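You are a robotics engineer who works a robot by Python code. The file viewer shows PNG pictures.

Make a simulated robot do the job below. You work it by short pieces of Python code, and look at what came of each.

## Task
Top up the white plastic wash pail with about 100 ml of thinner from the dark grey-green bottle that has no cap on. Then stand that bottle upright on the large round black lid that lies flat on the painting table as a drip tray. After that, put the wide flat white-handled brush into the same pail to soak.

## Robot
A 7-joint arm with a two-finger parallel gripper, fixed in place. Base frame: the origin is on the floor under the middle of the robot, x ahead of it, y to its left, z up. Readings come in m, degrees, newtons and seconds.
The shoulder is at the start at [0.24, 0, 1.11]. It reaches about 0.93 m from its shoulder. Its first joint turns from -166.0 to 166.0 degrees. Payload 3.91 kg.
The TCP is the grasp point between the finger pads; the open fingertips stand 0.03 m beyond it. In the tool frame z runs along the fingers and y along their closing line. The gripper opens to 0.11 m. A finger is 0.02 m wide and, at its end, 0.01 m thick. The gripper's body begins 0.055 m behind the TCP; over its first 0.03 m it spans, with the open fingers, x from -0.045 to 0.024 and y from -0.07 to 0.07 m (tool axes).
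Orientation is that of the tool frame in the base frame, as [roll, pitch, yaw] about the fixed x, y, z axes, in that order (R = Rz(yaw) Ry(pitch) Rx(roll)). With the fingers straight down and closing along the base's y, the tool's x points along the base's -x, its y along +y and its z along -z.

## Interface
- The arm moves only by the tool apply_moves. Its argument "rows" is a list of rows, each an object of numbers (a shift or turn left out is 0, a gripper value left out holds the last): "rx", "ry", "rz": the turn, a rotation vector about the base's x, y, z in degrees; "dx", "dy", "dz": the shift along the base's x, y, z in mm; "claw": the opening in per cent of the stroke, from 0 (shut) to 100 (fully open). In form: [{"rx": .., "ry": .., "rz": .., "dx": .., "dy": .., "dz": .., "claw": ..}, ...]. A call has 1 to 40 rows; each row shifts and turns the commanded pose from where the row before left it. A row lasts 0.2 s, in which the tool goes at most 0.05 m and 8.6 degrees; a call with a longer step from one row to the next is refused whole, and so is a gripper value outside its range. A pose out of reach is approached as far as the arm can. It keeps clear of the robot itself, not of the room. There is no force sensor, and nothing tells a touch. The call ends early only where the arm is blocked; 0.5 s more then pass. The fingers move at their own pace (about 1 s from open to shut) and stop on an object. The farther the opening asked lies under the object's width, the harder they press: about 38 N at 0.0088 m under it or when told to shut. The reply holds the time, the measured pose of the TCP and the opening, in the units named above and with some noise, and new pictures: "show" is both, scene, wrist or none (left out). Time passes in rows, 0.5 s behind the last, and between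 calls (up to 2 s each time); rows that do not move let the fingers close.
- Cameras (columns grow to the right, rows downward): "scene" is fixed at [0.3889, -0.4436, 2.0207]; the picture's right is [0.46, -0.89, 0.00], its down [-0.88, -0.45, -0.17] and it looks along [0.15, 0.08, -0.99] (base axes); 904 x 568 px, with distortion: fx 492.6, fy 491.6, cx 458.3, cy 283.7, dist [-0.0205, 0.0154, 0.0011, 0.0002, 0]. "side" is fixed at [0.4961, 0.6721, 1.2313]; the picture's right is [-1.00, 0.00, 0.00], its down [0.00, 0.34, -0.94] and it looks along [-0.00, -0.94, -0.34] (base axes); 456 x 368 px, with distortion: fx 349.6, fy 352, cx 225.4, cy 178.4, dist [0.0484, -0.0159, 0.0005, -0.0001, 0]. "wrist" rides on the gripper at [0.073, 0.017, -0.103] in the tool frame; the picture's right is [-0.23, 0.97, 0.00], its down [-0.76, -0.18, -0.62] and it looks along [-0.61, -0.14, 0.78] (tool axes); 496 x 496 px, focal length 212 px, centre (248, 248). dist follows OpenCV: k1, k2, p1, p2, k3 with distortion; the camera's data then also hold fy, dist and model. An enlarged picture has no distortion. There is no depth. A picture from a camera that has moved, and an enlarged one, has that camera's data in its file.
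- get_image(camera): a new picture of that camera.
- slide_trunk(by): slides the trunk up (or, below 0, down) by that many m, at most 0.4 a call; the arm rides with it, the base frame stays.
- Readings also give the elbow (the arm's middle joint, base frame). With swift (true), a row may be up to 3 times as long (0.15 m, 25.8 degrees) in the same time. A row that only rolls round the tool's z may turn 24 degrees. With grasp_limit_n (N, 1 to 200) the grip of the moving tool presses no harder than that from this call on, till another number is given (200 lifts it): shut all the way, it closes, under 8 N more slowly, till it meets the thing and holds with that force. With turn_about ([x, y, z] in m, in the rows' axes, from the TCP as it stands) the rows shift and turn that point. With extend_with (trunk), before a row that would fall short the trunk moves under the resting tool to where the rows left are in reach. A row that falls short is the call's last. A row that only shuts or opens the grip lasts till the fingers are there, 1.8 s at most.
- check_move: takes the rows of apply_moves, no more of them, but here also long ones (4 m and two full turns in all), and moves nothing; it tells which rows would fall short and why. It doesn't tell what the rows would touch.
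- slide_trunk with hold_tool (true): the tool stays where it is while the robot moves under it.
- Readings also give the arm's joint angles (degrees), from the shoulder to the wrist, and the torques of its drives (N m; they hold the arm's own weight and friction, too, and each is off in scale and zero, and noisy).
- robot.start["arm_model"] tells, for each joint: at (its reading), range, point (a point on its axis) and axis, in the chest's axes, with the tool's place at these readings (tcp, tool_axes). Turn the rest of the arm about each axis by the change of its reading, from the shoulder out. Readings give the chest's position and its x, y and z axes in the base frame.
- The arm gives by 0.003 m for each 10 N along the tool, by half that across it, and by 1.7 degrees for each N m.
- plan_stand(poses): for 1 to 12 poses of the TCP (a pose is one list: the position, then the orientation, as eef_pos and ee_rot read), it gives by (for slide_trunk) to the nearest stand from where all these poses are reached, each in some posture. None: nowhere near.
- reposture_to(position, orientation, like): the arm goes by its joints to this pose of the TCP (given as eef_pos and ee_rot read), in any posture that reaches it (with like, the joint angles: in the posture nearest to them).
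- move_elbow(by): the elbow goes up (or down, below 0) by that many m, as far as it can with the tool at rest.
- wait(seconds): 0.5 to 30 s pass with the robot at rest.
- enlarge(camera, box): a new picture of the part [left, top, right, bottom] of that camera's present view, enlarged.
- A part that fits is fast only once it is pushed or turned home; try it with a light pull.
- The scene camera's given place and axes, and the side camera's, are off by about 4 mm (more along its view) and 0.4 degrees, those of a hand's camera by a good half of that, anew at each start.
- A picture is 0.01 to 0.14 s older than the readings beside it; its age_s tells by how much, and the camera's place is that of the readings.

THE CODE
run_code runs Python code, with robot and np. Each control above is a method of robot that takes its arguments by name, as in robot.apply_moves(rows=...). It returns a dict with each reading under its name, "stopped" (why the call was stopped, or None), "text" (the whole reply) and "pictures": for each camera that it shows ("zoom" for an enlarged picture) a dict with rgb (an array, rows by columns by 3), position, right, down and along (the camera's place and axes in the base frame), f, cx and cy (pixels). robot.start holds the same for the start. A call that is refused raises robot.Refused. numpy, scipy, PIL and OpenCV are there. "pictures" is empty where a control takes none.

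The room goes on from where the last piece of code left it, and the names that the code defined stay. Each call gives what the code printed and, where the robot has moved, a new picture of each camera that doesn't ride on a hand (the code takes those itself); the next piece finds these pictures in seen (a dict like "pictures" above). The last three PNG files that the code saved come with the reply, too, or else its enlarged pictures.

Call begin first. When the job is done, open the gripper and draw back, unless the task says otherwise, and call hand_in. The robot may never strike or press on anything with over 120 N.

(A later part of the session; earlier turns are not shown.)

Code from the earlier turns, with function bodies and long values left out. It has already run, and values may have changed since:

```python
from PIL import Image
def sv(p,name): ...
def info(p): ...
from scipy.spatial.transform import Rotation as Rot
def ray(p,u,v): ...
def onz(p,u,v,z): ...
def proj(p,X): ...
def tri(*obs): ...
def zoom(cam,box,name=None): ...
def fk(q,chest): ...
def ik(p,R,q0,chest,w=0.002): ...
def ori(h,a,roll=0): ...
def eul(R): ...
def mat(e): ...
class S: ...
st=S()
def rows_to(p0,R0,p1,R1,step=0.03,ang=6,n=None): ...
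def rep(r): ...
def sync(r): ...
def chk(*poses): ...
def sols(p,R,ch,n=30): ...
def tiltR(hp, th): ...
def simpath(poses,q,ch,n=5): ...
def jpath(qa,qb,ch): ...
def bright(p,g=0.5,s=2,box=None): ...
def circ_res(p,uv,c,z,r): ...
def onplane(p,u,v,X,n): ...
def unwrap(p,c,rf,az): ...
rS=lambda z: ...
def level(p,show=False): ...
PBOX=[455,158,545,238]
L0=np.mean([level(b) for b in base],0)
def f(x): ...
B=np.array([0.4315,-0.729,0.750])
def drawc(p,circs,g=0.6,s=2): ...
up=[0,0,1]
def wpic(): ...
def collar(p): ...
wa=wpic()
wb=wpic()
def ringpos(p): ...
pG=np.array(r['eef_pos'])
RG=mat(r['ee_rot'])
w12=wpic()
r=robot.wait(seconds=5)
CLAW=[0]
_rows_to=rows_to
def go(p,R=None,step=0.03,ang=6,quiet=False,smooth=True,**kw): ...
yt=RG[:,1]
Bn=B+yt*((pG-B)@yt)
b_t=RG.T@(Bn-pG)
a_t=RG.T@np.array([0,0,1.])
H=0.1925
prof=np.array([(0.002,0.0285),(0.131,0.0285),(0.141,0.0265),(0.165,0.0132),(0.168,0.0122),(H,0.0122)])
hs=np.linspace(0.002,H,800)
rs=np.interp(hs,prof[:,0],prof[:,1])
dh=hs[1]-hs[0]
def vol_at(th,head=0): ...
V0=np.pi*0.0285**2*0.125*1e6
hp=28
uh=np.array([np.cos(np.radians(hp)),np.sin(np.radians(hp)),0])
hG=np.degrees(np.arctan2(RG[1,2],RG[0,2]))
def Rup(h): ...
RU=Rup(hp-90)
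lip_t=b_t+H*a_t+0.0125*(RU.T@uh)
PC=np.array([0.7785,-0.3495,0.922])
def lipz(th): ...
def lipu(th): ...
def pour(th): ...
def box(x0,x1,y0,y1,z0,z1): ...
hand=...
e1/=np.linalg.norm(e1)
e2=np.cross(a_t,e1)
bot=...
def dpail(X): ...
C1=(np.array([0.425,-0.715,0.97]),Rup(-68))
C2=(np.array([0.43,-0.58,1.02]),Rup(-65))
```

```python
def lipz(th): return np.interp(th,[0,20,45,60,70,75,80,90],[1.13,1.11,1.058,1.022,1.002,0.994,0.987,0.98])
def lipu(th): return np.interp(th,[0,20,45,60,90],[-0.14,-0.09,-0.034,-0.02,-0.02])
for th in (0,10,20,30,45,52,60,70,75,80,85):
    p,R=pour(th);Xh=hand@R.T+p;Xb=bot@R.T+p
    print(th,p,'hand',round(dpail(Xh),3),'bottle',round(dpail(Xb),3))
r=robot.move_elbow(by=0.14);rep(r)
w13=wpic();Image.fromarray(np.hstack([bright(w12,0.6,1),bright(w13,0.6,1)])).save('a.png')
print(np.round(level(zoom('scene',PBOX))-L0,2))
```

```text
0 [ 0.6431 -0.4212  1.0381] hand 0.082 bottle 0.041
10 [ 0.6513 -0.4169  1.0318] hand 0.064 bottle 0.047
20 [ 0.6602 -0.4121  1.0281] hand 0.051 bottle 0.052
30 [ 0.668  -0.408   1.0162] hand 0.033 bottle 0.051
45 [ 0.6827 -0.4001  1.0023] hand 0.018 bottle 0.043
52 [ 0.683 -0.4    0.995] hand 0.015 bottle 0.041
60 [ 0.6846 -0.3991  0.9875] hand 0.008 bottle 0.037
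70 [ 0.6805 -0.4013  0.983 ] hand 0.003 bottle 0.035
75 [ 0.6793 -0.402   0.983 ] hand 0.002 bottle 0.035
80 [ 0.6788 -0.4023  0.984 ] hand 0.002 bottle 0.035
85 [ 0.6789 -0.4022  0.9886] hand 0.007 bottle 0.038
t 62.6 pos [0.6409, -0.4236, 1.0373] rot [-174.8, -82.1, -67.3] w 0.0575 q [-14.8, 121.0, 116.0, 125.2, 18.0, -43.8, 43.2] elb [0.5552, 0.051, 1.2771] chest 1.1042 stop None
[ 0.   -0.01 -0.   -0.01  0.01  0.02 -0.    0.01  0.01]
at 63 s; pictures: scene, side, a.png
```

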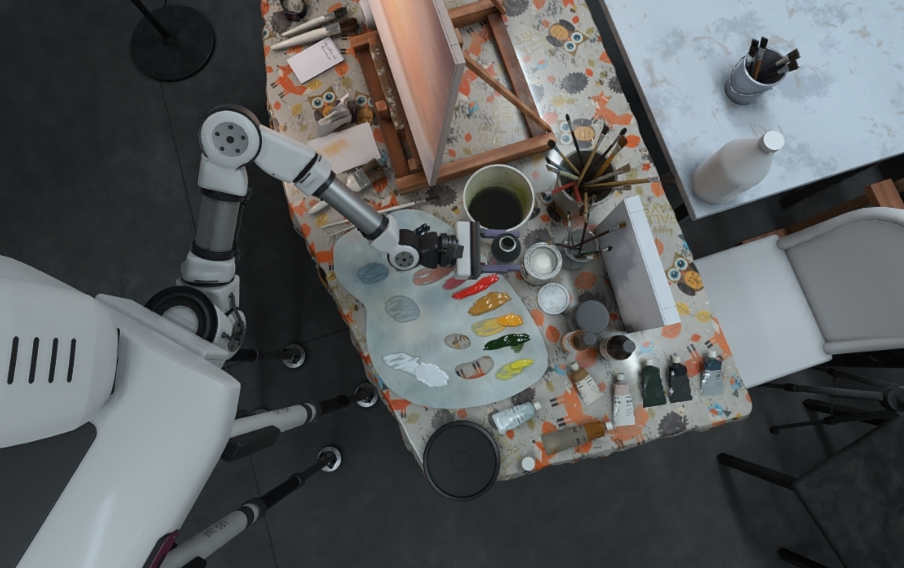

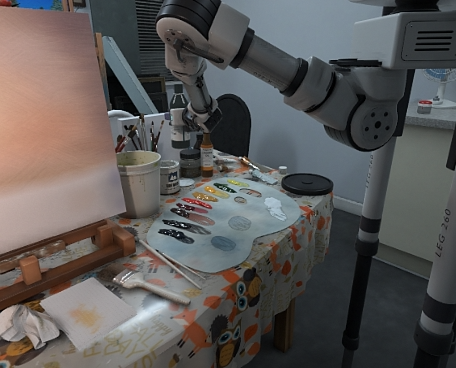

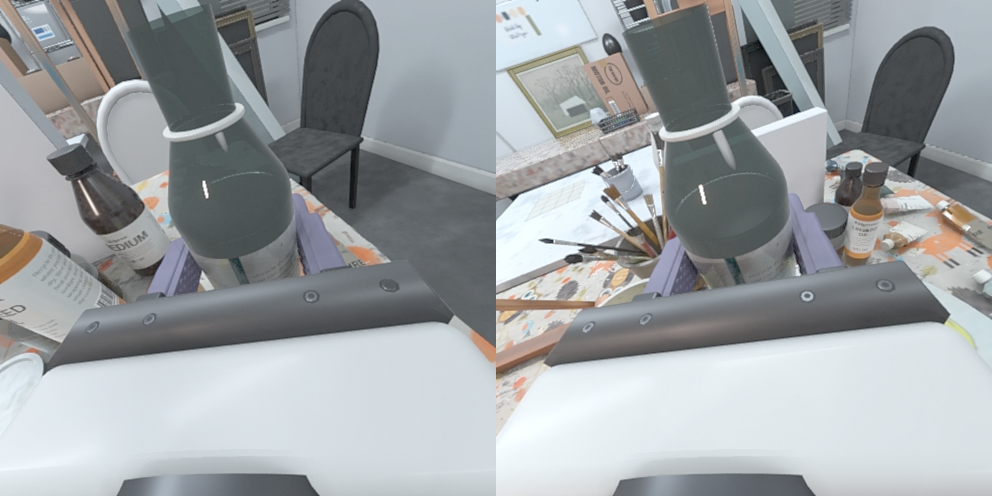

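```python
vh=np.array([-uh[1],uh[0],0])
def lipz(th): return np.interp(th,[0,20,45,60,70,75,80,90],[1.13,1.11,1.06,1.026,1.006,0.998,0.991,0.984])
def lipu(th): return np.interp(th,[0,20,45,60,90],[-0.14,-0.09,-0.038,-0.026,-0.026])
def pour(th):
    R=tiltR(hp,th)@RU;L=PC+lipu(th)*uh+0.011*vh*min(1,th/30);L[2]=lipz(th);return L-R@lip_t,R
for th in (30,45,52,60,70,75,80,85):
    p,R=pour(th);Xh=hand@R.T+p;Xb=bot@R.T+p;X=np.vstack([Xh,Xb])
    print(th,p,'hand',round(dpail(Xh),3),'bottle',round(dpail(Xb),3),'canvas',round(np.linalg.norm(X[:,:2]-[0.772,-0.195],axis=1).min(),3))
st.th=0
def tilt_to(th,rate=3.0):
    n=max(1,int(np.ceil(abs(th-st.th)/rate)));rows=[];p,R=st.p,st.R
    for t in np.linspace(st.th,th,n+1)[1:]:
        p1,R1=pour(t);x=_rows_to(p,R,p1,R1,n=1)[0];x['claw']=0;rows.append(x);p,R=p1,R1
    r=robot.apply_moves(rows=rows);st.r=r
    if r['stopped']: print(r['text']);raise RuntimeError
    st.p,st.R,st.th=p,R,th
    return r
def state(r):
    R=mat(r['ee_rot']);a_=R@a_t;L=np.array(r['eef_pos'])+R@lip_t
    return 't %.1f tilt %.2f lip-PC %s w %.4f'%(r['time'],np.degrees(np.arccos(a_[2])),np.round(L-PC,3),r['width'])
r=tilt_to(30);print(state(r));rep(r)
r=tilt_to(55,2.5);print(state(r));rep(r)
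w14=wpic();Image.fromarray(bright(w14,0.6,2)).save('a.png')
zoom('side',[100,80,230,200],'b.png');zs=zoom('scene',[420,150,570,290],'c.png')
```

```text
30 [ 0.6615 -0.399   1.017 ] hand 0.039 bottle 0.054 canvas 0.113
45 [ 0.674  -0.3923  1.0043] hand 0.027 bottle 0.047 canvas 0.094
52 [ 0.6735 -0.3926  0.9979] hand 0.024 bottle 0.047 canvas 0.086
60 [ 0.6742 -0.3923  0.9915] hand 0.018 bottle 0.043 canvas 0.077
70 [ 0.67   -0.3945  0.987 ] hand 0.011 bottle 0.041 canvas 0.074
75 [ 0.6689 -0.3951  0.987 ] hand 0.011 bottle 0.041 canvas 0.072
80 [ 0.6683 -0.3954  0.988 ] hand 0.014 bottle 0.04 canvas 0.071
85 [ 0.6684 -0.3953  0.9926] hand 0.019 bottle 0.042 canvas 0.07
t 64.9 tilt 29.97 lip-PC [-0.068 -0.024  0.167] w 0.0575
t 64.9 pos [0.6593, -0.4001, 1.0162] rot [103.5, -59.5, 12.3] w 0.0575 q [-26.7, 99.3, 105.4, 123.1, 18.1, -30.5, 36.2] elb [0.5743, 0.1314, 1.1498] chest 1.103 stop None
t 67.3 tilt 54.90 lip-PC [-0.032 -0.005  0.116] w 0.0575
t 67.3 pos [0.673, -0.3932, 0.9956] rot [95.7, -35.1, 18.3] w 0.0575 q [-30.6, 85.1, 101.6, 119.9, 16.4, -22.0, 26.7] elb [0.5676, 0.1494, 1.0603] chest 1.103 stop None
at 67 s; pictures: scene, side, a.png, b.png, c.png
```

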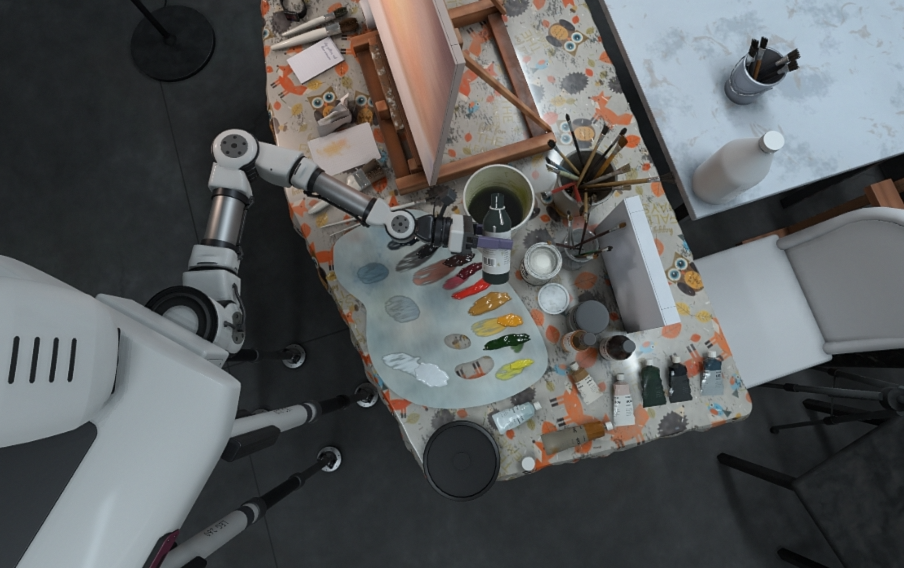

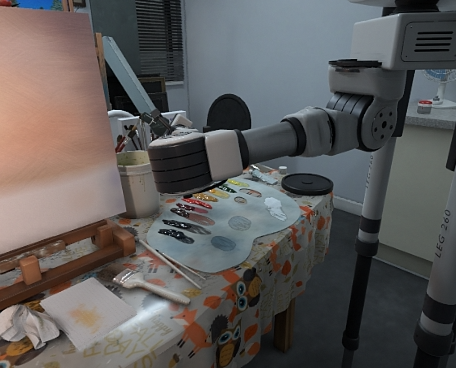

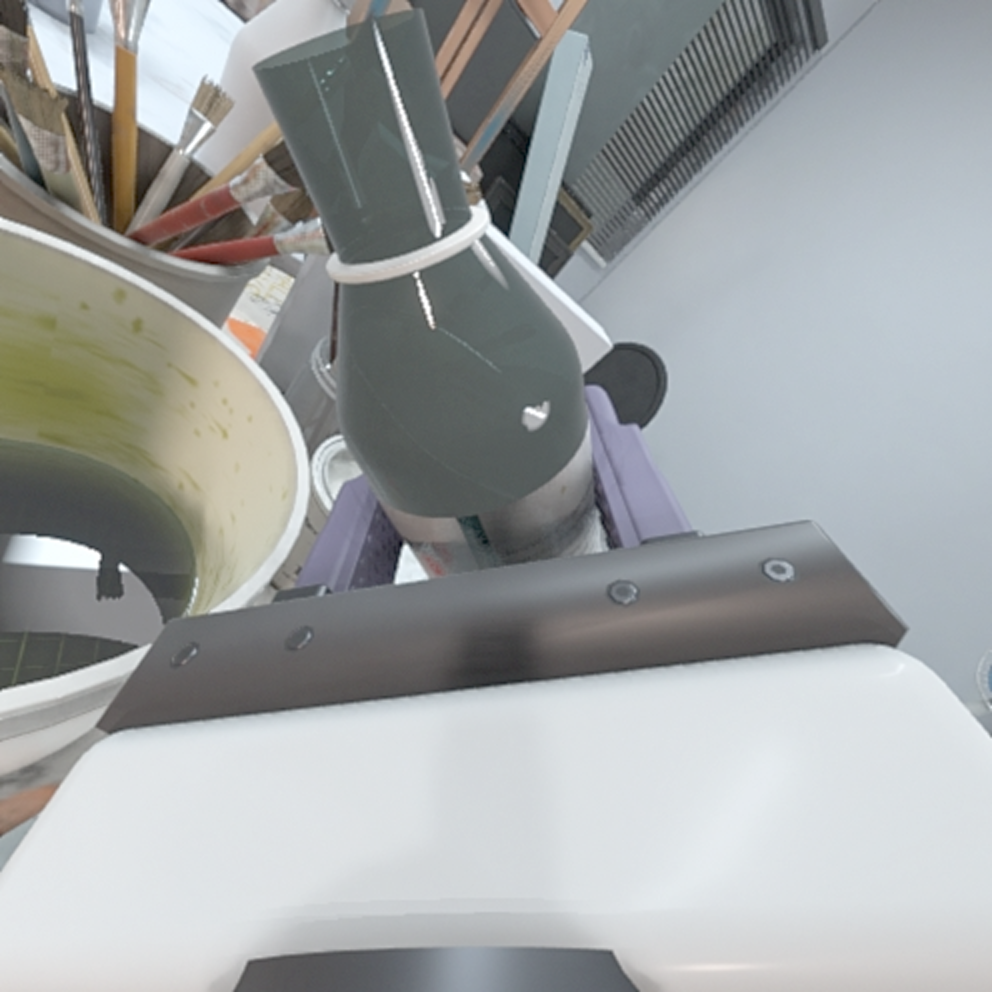

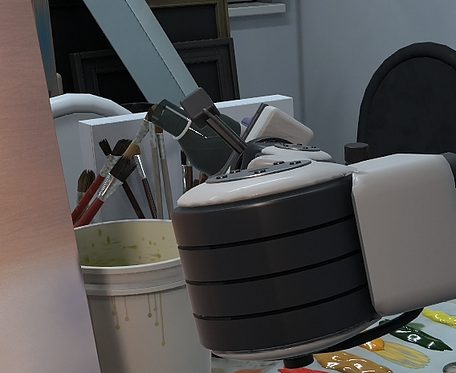

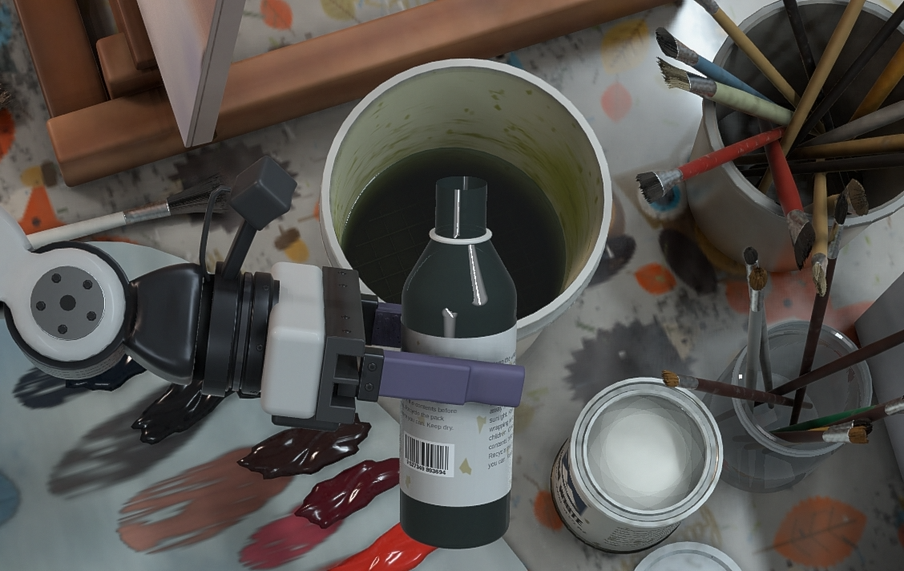

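```python
r=robot.move_elbow(by=0.17);rep(r);print(state(r))
AREA=np.pi*0.0712**2*1e3 # ml per mm
def ml():
    p=zoom('scene',PBOX);d=level(p)-L0;return float(np.median(d[:8])*AREA),np.round(d,2),p
for th in (62,66,70):
    r=tilt_to(th,2);m=ml();print(state(r),round(m[0],1),m[1])
rep(r)
w14=wpic();Image.fromarray(bright(w14,0.6,2)).save('a.png')
zoom('side',[100,80,230,200],'b.png');sv(m[2],'c.png')
```

```text
t 68.9 pos [0.6724, -0.3925, 0.9944] rot [95.5, -35.0, 18.3] w 0.0575 q [-17.8, 115.5, 123.8, 119.8, 45.9, -41.0, -29.2] elb [0.5665, 0.0746, 1.2405] chest 1.1032 stop None
t 68.9 tilt 55.02 lip-PC [-0.033 -0.004  0.114] w 0.0575
t 70.2 tilt 61.77 lip-PC [-0.028 -0.005  0.1  ] w 0.0575 0.1 [ 0.01 -0.    0.01 -0.    0.01  0.01  0.01  0.01 -0.02]
t 71.0 tilt 65.84 lip-PC [-0.029 -0.004  0.092] w 0.0575 0.2 [ 0.01 -0.    0.01 -0.   -0.    0.01  0.01  0.01  0.02]
t 71.8 tilt 70.07 lip-PC [-0.029 -0.003  0.083] w 0.0575 0.1 [ 0.    0.02  0.01  0.01 -0.   -0.    0.    0.01 -0.  ]
t 71.8 pos [0.669, -0.3953, 0.9861] rot [93.1, -20.1, 19.5] w 0.0575 q [-23.8, 102.6, 115.4, 119.2, 45.5, -33.7, -30.8] elb [0.5764, 0.1143, 1.17] chest 1.1033 stop None
at 73 s; pictures: scene, side, a.png, b.png, c.png
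```

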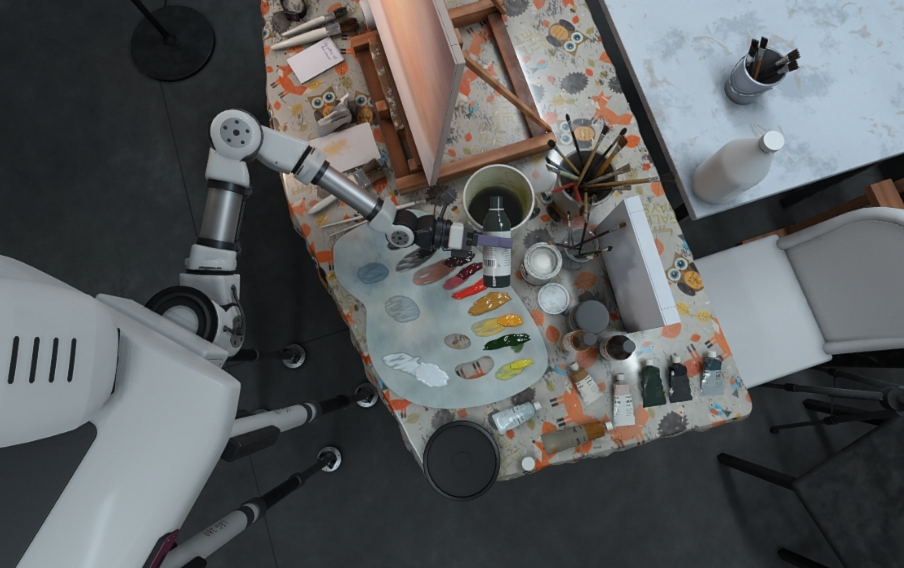

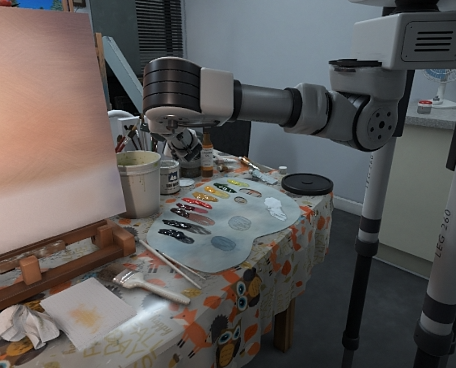

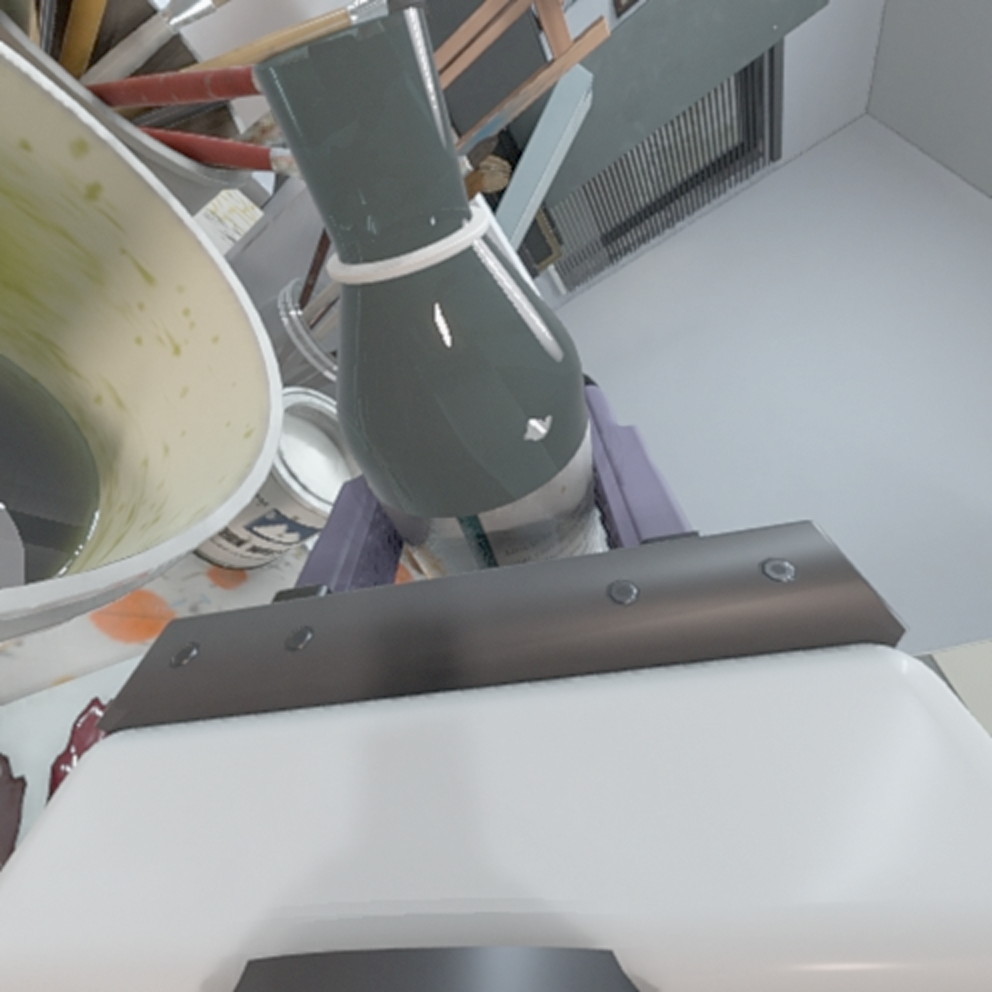

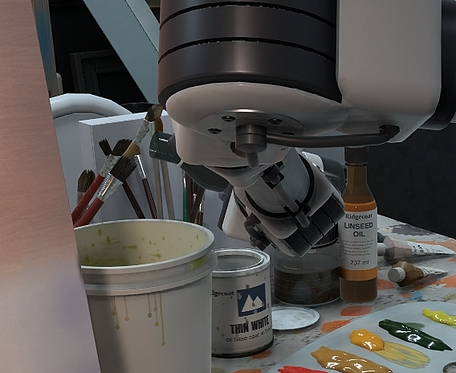

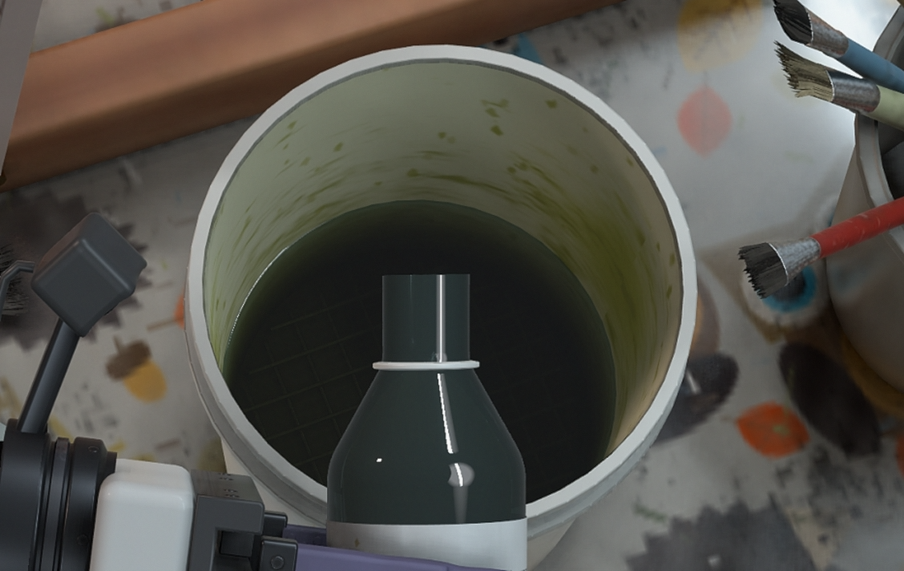

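```python
log=[]
def watch(n,stop=85,dt=0.5,pic=None):
    for i in range(n):
        r=robot.wait(seconds=dt);m=ml();print(state(r),round(m[0],1),m[1]);log.append((r['time'],st.th,m[0]))
        if pic is not None and i==pic:
            Image.fromarray(bright(wpic(),0.7,2)).save('a.png');zoom('side',[115,110,185,180],'b.png')
        if m[0]>stop:
            r=tilt_to(66,4);print('back',state(r));return True
    sv(m[2],'c.png')
r=tilt_to(74,2);m=ml();print(state(r),round(m[0],1),m[1])
r=tilt_to(78,1.4);print(state(r))
watch(5,pic=0)
```

```text
t 73.2 tilt 74.00 lip-PC [-0.029 -0.004  0.078] w 0.0575 0.0 [-0.02 -0.    0.    0.    0.01  0.01  0.   -0.02 -0.01]
t 74.5 tilt 77.97 lip-PC [-0.029 -0.003  0.072] w 0.0575
t 75.0 tilt 77.97 lip-PC [-0.028 -0.002  0.072] w 0.0575 1.4 [ 0.17 -0.05 -0.1   0.03  0.05  0.14  0.13  0.23  1.27]
t 76.5 tilt 77.97 lip-PC [-0.028 -0.003  0.072] w 0.0575 7.9 [0.58 0.48 0.44 0.42 0.49 0.49 0.53 0.5  1.62]
t 77.2 tilt 77.97 lip-PC [-0.028 -0.003  0.072] w 0.0575 13.8 [0.89 0.76 0.84 0.75 0.78 0.97 0.92 0.93 2.06]
t 78.0 tilt 77.97 lip-PC [-0.028 -0.003  0.072] w 0.0575 14.0 [0.88 0.84 0.95 0.9  0.9  0.87 0.83 0.79 1.92]
t 78.7 tilt 77.97 lip-PC [-0.028 -0.003  0.072] w 0.0575 17.4 [1.09 1.1  1.15 1.1  1.11 1.05 0.98 0.94 2.16]
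at 79 s; pictures: scene, side, a.png, b.png, c.png
```

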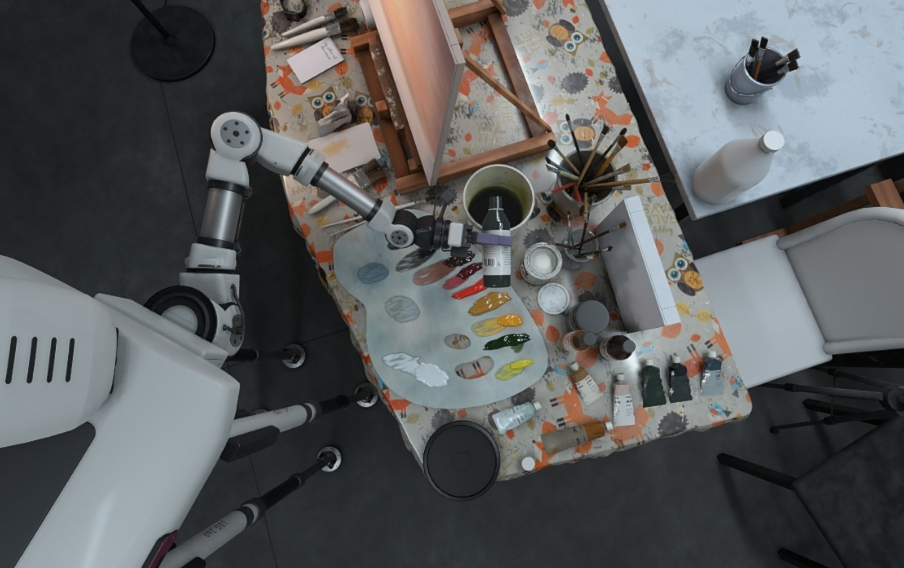

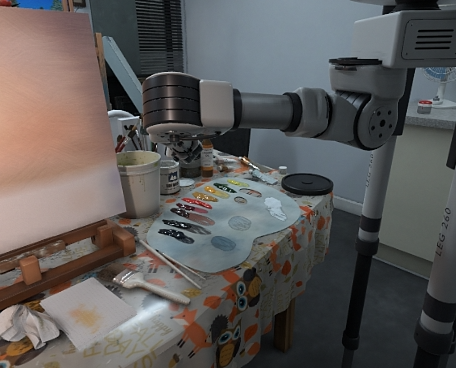

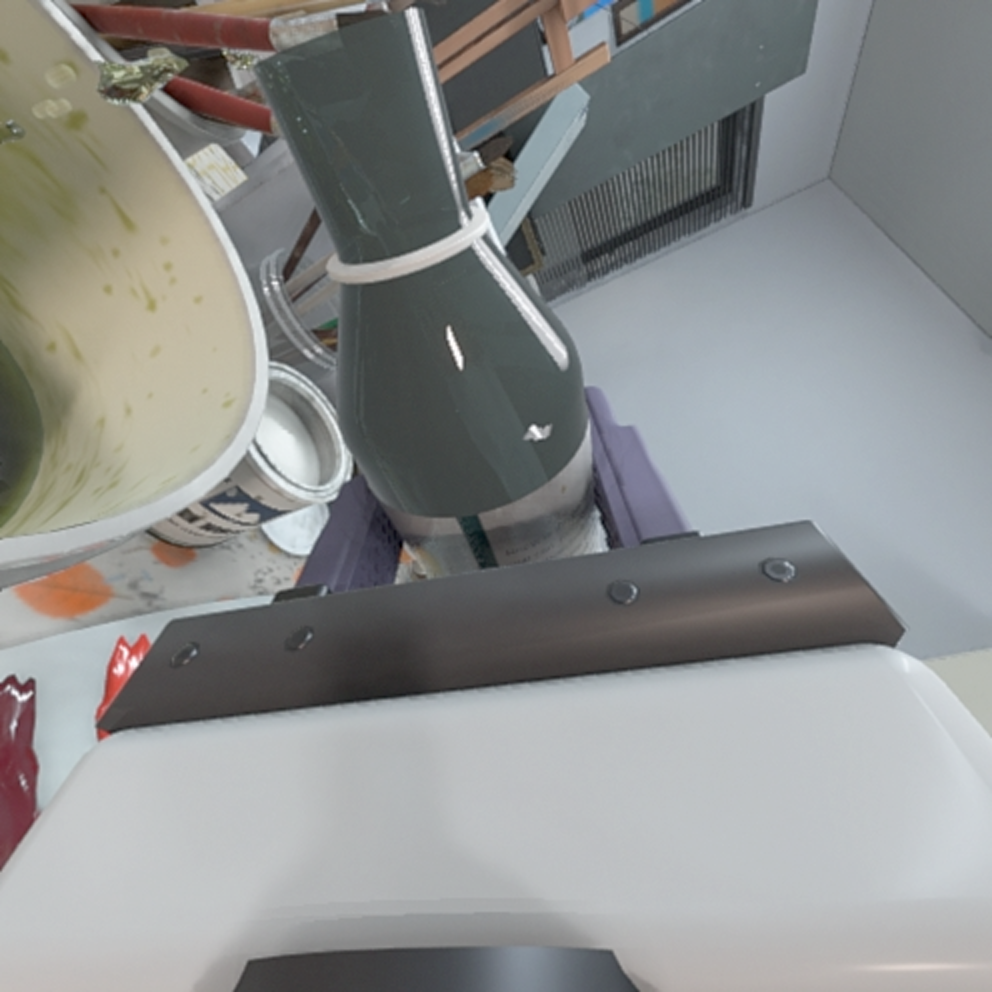

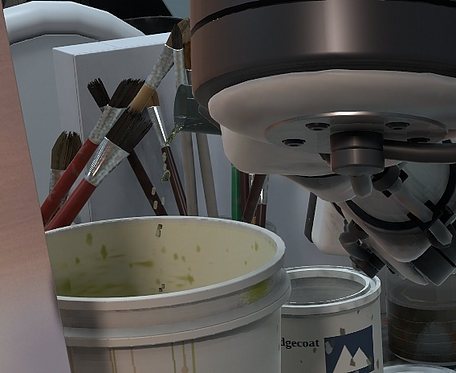

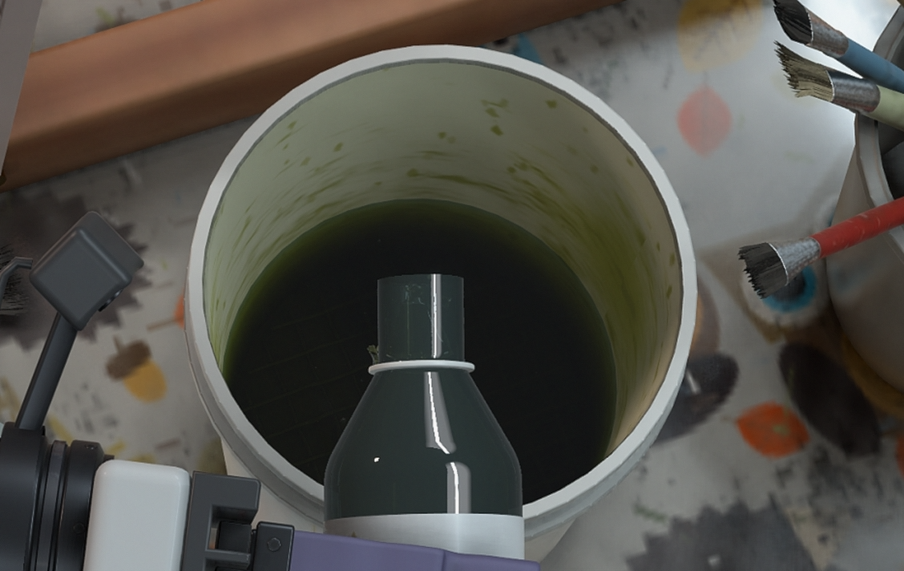

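```python
done=False
r=tilt_to(80.5,0.8);print(state(r))
done=watch(3,stop=90,pic=0)
if not done:
    r=tilt_to(82,0.75);print(state(r));done=watch(3,stop=90)
for th in (82.7,83.4,84.1,84.8):
    if done: break
    r=tilt_to(th,0.7);print(state(r));done=watch(3,stop=92)
if not done: r=tilt_to(66,4)
for i in range(4):
    r=robot.wait(seconds=1.5);m=ml();print(state(r),round(m[0],1),m[1])
sv(m[2],'c.png')
```

```text
t 82.0 tilt 80.37 lip-PC [-0.028 -0.002  0.068] w 0.0575
t 82.6 tilt 80.47 lip-PC [-0.028 -0.003  0.067] w 0.0575 29.6 [1.92 2.06 1.93 1.98 1.81 1.67 1.57 1.47 2.68]
t 84.2 tilt 80.47 lip-PC [-0.028 -0.003  0.067] w 0.0575 40.5 [2.45 2.64 2.53 2.57 2.54 2.47 2.57 2.55 3.73]
t 84.9 tilt 80.47 lip-PC [-0.028 -0.003  0.067] w 0.0575 45.2 [2.75 2.92 2.74 2.83 2.82 2.86 2.94 2.93 3.86]
t 86.3 tilt 82.11 lip-PC [-0.028 -0.004  0.068] w 0.0575
t 86.8 tilt 82.10 lip-PC [-0.028 -0.004  0.068] w 0.0575 58.3 [3.36 3.65 3.63 3.73 3.73 3.61 3.68 3.75 4.69]
t 87.5 tilt 82.10 lip-PC [-0.028 -0.004  0.068] w 0.0575 60.9 [3.69 3.87 3.64 3.59 3.8  3.84 3.94 3.93 4.98]
t 88.2 tilt 82.10 lip-PC [-0.028 -0.004  0.068] w 0.0575 62.4 [4.13 4.13 3.93 3.96 3.88 3.8  3.86 3.9  4.88]
t 89.3 tilt 82.41 lip-PC [-0.028 -0.004  0.068] w 0.0575
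t 89.9 tilt 82.28 lip-PC [-0.028 -0.004  0.068] w 0.0575 69.2 [4.38 4.38 4.26 4.3  4.33 4.33 4.36 4.5  5.4 ]
t 90.6 tilt 82.28 lip-PC [-0.028 -0.004  0.068] w 0.0575 74.2 [4.63 4.85 4.66 4.66 4.72 4.55 4.54 4.72 5.87]
t 91.3 tilt 82.28 lip-PC [-0.028 -0.004  0.068] w 0.0575 77.6 [4.74 4.94 4.8  4.87 4.96 4.89 4.86 4.87 5.88]
t 92.5 tilt 83.41 lip-PC [-0.028 -0.004  0.068] w 0.0575
t 93.0 tilt 83.41 lip-PC [-0.028 -0.004  0.068] w 0.0575 85.7 [5.11 5.4  5.43 5.49 5.37 5.34 5.28 5.45 6.54]
t 93.7 tilt 83.41 lip-PC [-0.028 -0.004  0.068] w 0.0575 90.2 [5.56 5.79 5.64 5.63 5.69 5.69 5.64 5.75 6.75]
t 94.5 tilt 83.41 lip-PC [-0.028 -0.004  0.068] w 0.0575 89.8 [5.65 5.85 5.76 5.66 5.64 5.59 5.43 5.53 6.65]
t 95.5 tilt 83.81 lip-PC [-0.028 -0.004  0.067] w 0.0575
t 96.1 tilt 83.81 lip-PC [-0.028 -0.004  0.067] w 0.0575 98.4 [5.94 6.18 6.2  6.18 6.15 6.25 6.11 6.21 7.11]
back t 97.6 tilt 66.26 lip-PC [-0.029 -0.003  0.091] w 0.0575
t 99.2 tilt 66.26 lip-PC [-0.029 -0.003  0.091] w 0.0575 104.8 [6.51 6.6  6.56 6.59 6.56 6.63 6.54 6.62 6.74]
t 100.7 tilt 66.26 lip-PC [-0.029 -0.003  0.091] w 0.0575 105.7 [6.56 6.65 6.62 6.65 6.63 6.66 6.59 6.69 6.91]
t 102.2 tilt 66.26 lip-PC [-0.029 -0.003  0.091] w 0.0575 105.7 [6.54 6.68 6.63 6.64 6.62 6.65 6.6  6.69 6.88]
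t 103.7 tilt 66.26 lip-PC [-0.029 -0.003  0.091] w 0.0575 105.7 [6.56 6.66 6.65 6.63 6.61 6.65 6.59 6.66 6.9 ]
at 104 s; pictures: scene, side, a.png, b.png, c.png
```

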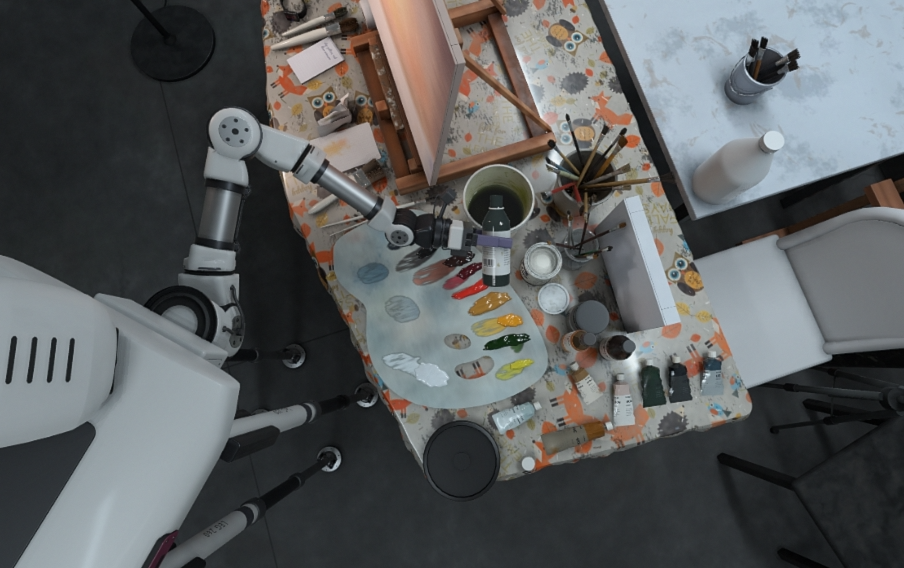

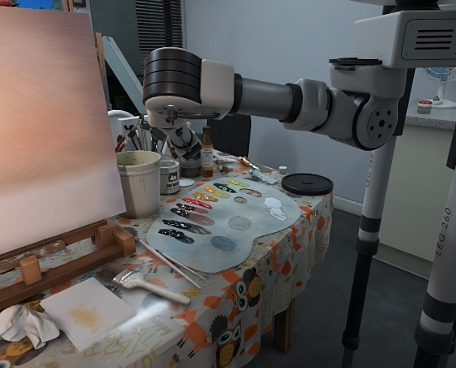

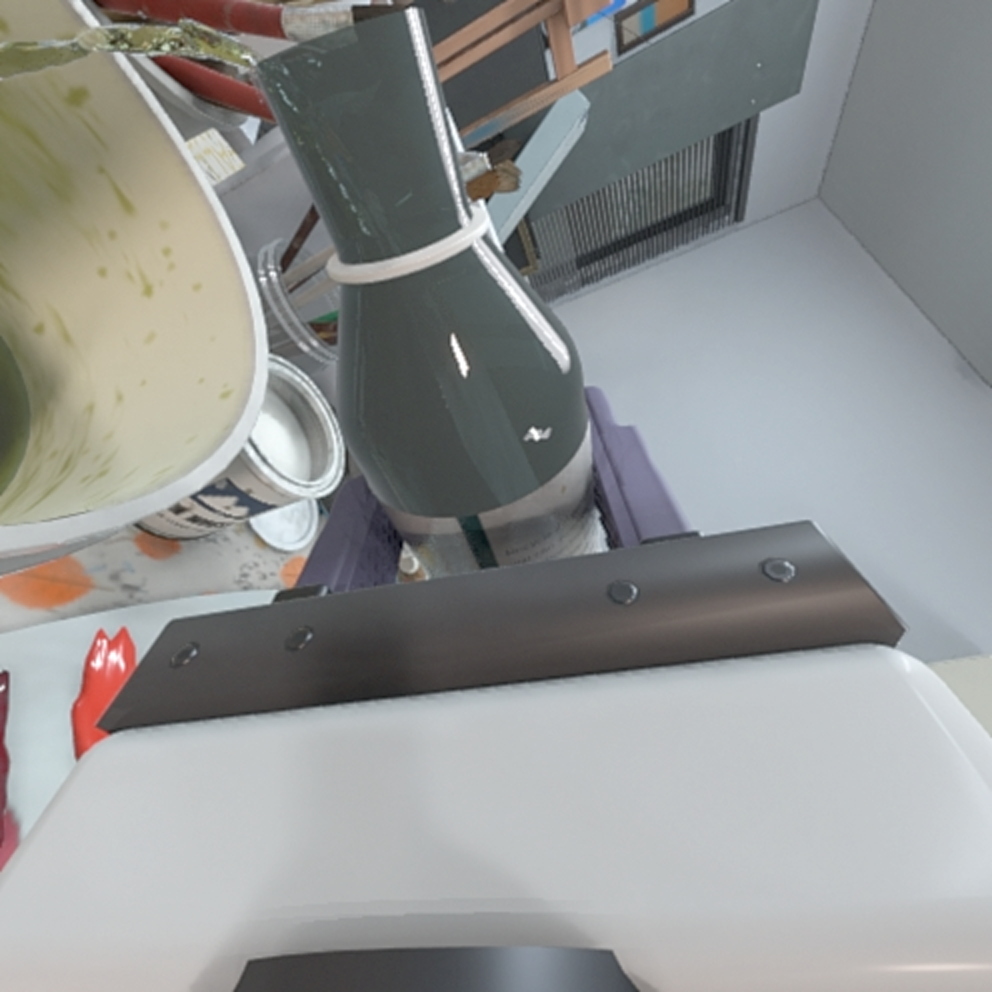

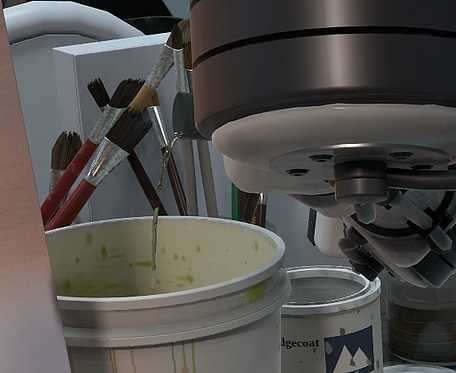

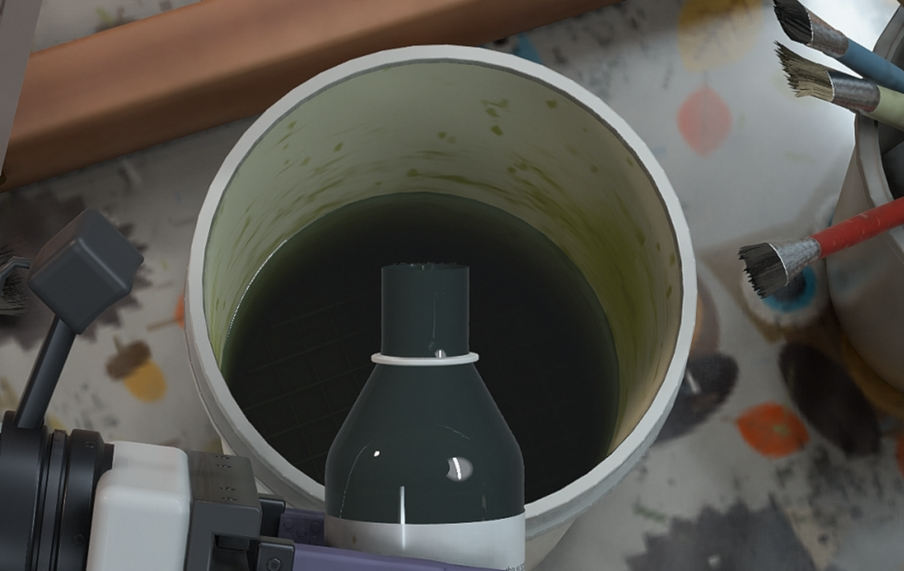

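```python
r=tilt_to(40,3);print(state(r))
r=robot.wait(seconds=1.0)
r=tilt_to(0,3);print(state(r));rep(r)
LID=np.array([0.1945,-0.555,0.7675])
RL=Rup(-88)
def atbase(X,R): return np.array(X)-R@b_t
C3=(np.array([0.43,-0.55,1.0]),Rup(-72));C4=(atbase(LID+[0,0,0.07],RL),RL);C5=(atbase(LID+[0,0,0.02],RL),RL)
chk(C3,C4,C5)
go(*C3,step=0.022);go(*C4,step=0.022);go(*C5,step=0.015)
w15=wpic();Image.fromarray(bright(w15,0.6,2)).save('a.png')
z13=zoom('side',[272,150,348,205]);Image.fromarray(bright(z13,0.5)).save('b.png')
z14=zoom('scene',[405,405,525,510]);Image.fromarray(bright(z14,0.5,1)).save('c.png')
```

```text
t 105.9 tilt 40.02 lip-PC [-0.047 -0.013  0.148] w 0.0575
t 110.1 tilt 0.27 lip-PC [-0.124 -0.067  0.209] w 0.0575
t 110.1 pos [0.6425, -0.4227, 1.0392] rot [-179.1, -82.1, -63.0] w 0.0575 q [-17.7, 115.8, 111.7, 125.4, 15.1, -42.2, 50.7] elb [0.5637, 0.0682, 1.2513] chest 1.1046 stop None
every row is in reach
t 113.3 pos [0.4287, -0.5504, 0.9992] rot [-176.3, -81.8, -75.3] w 0.0575 q [12.3, 103.9, 111.0, 126.6, 4.0, -63.7, 66.7] elb [0.5769, -0.1085, 1.18] chest 1.1059 stop None
  err mm [-1.3 -0.4 -0.8] deg [ 0.32 -0.03  0.42]
t 116.5 pos [0.1923, -0.5542, 0.9366] rot [-175.8, -81.9, -91.8] w 0.0575 q [38.4, 92.8, 114.8, 127.7, 9.3, -78.2, 70.5] elb [0.5049, -0.2495, 1.1036] chest 1.1013 stop None
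  err mm [-1.5  0.6 -1.5] deg [ 0.2  -0.19  0.42]
t 118.0 pos [0.1936, -0.5544, 0.8861] rot [-175.9, -82.0, -91.7] w 0.0575 q [40.1, 88.4, 120.4, 123.8, 15.6, -78.5, 67.8] elb [0.4928, -0.2557, 1.0731] chest 1.1007 stop None
  err mm [-0.2  0.4 -2. ] deg [ 0.1  -0.17  0.42]
at 118 s; pictures: scene, side, a.png, b.png, c.png
```

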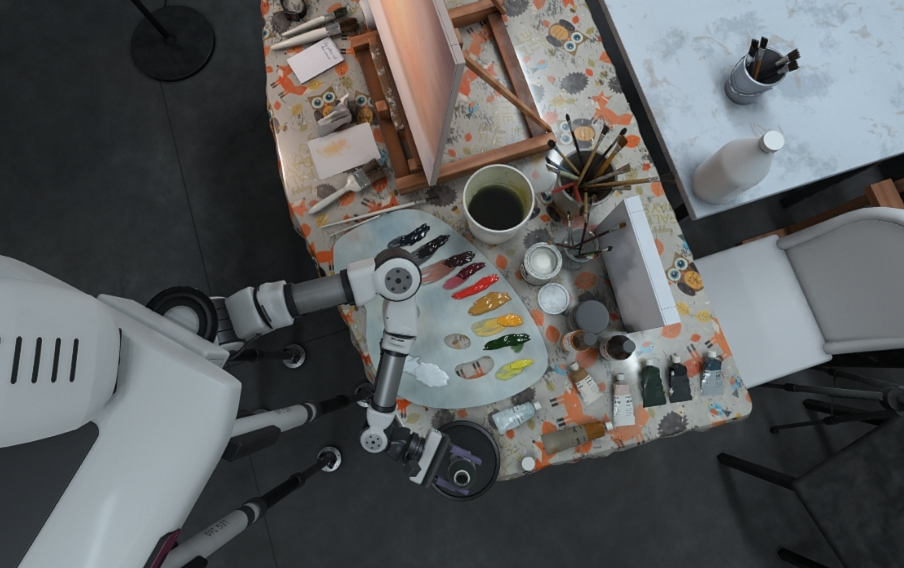

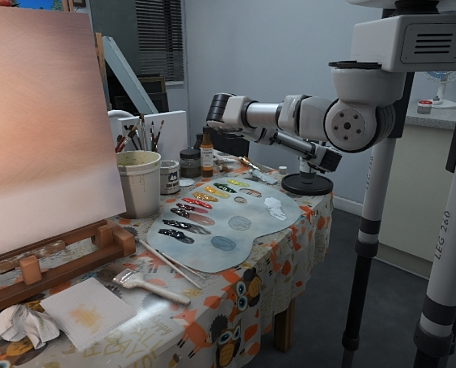

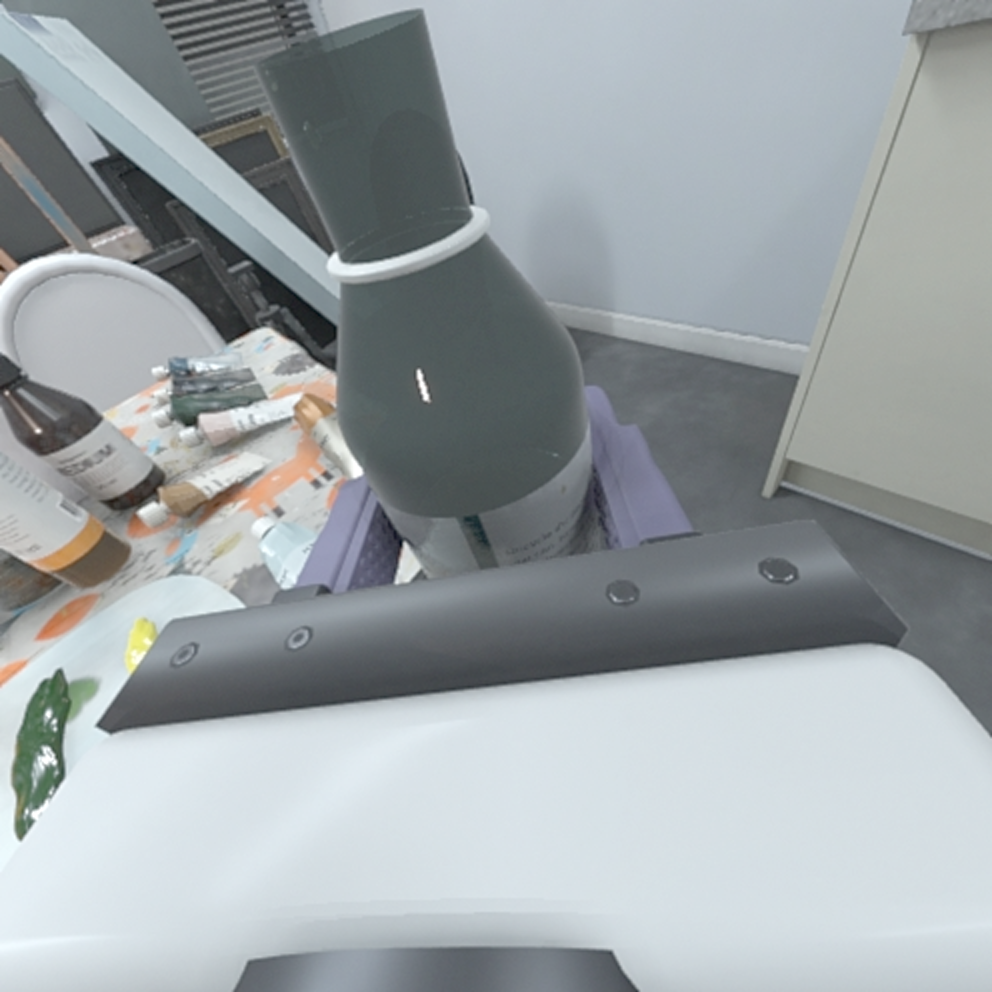

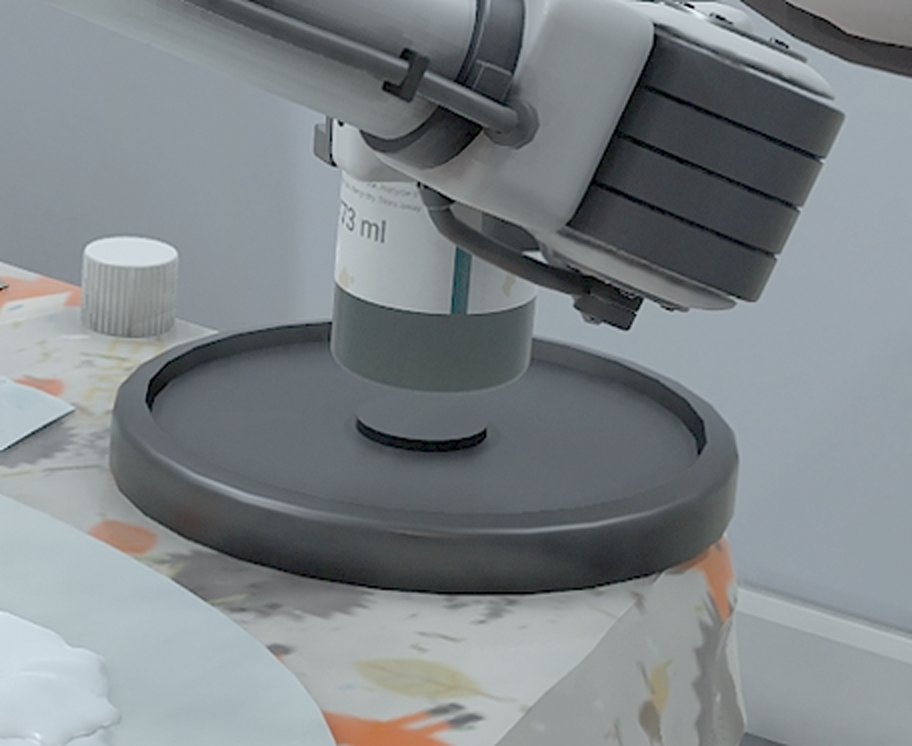

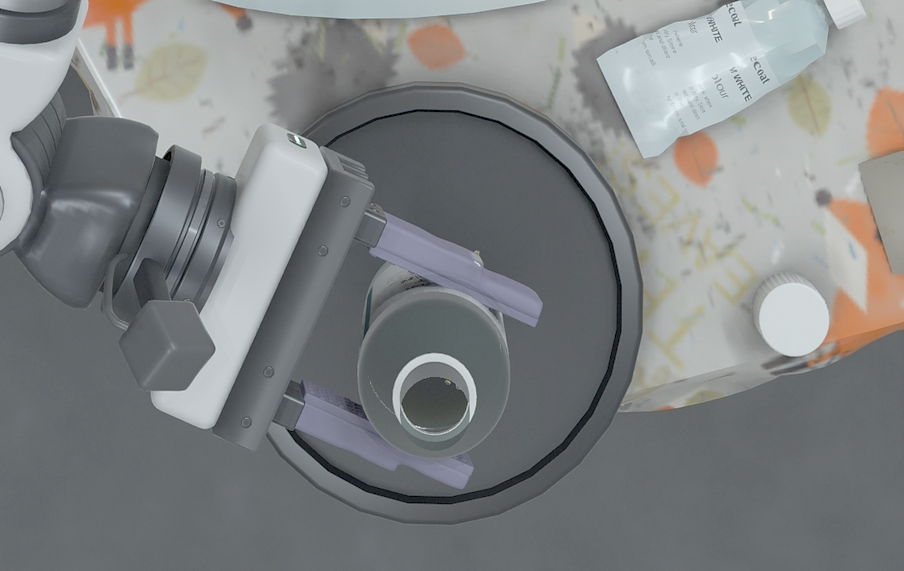

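```python
ims=[]
p=st.p+[0.001,0,0]
for z in (0.874,0.870,0.868,0.866):
    p[2]=z;go(p.copy(),step=0.005,quiet=True);r=robot.wait(seconds=0.5);print(z,r['eef_pos'],r['joint torques'])
    ims.append(bright(zoom('side',[290,165,326,193]),0.5,1))
Image.fromarray(np.vstack([np.hstack(ims[:2]),np.hstack(ims[2:])])).save('a.png')
```

```text
0.874 [0.194, -0.5552, 0.8739] [0.51, 13.68, -9.69, 2.24, 1.43, -0.6, -0.13]
0.87 [0.1924, -0.5541, 0.8729] [0.77, 10.91, -5.51, 2.02, -0.17, 0.26, -0.11]
0.868 [0.1923, -0.5541, 0.8729] [0.86, 10.03, -4.68, 1.85, -0.56, 0.46, -0.09]
0.866 [0.1922, -0.5541, 0.8728] [0.86, 8.67, -2.41, 1.67, -1.45, 0.87, -0.11]
at 123 s; pictures: scene, side, a.png
```

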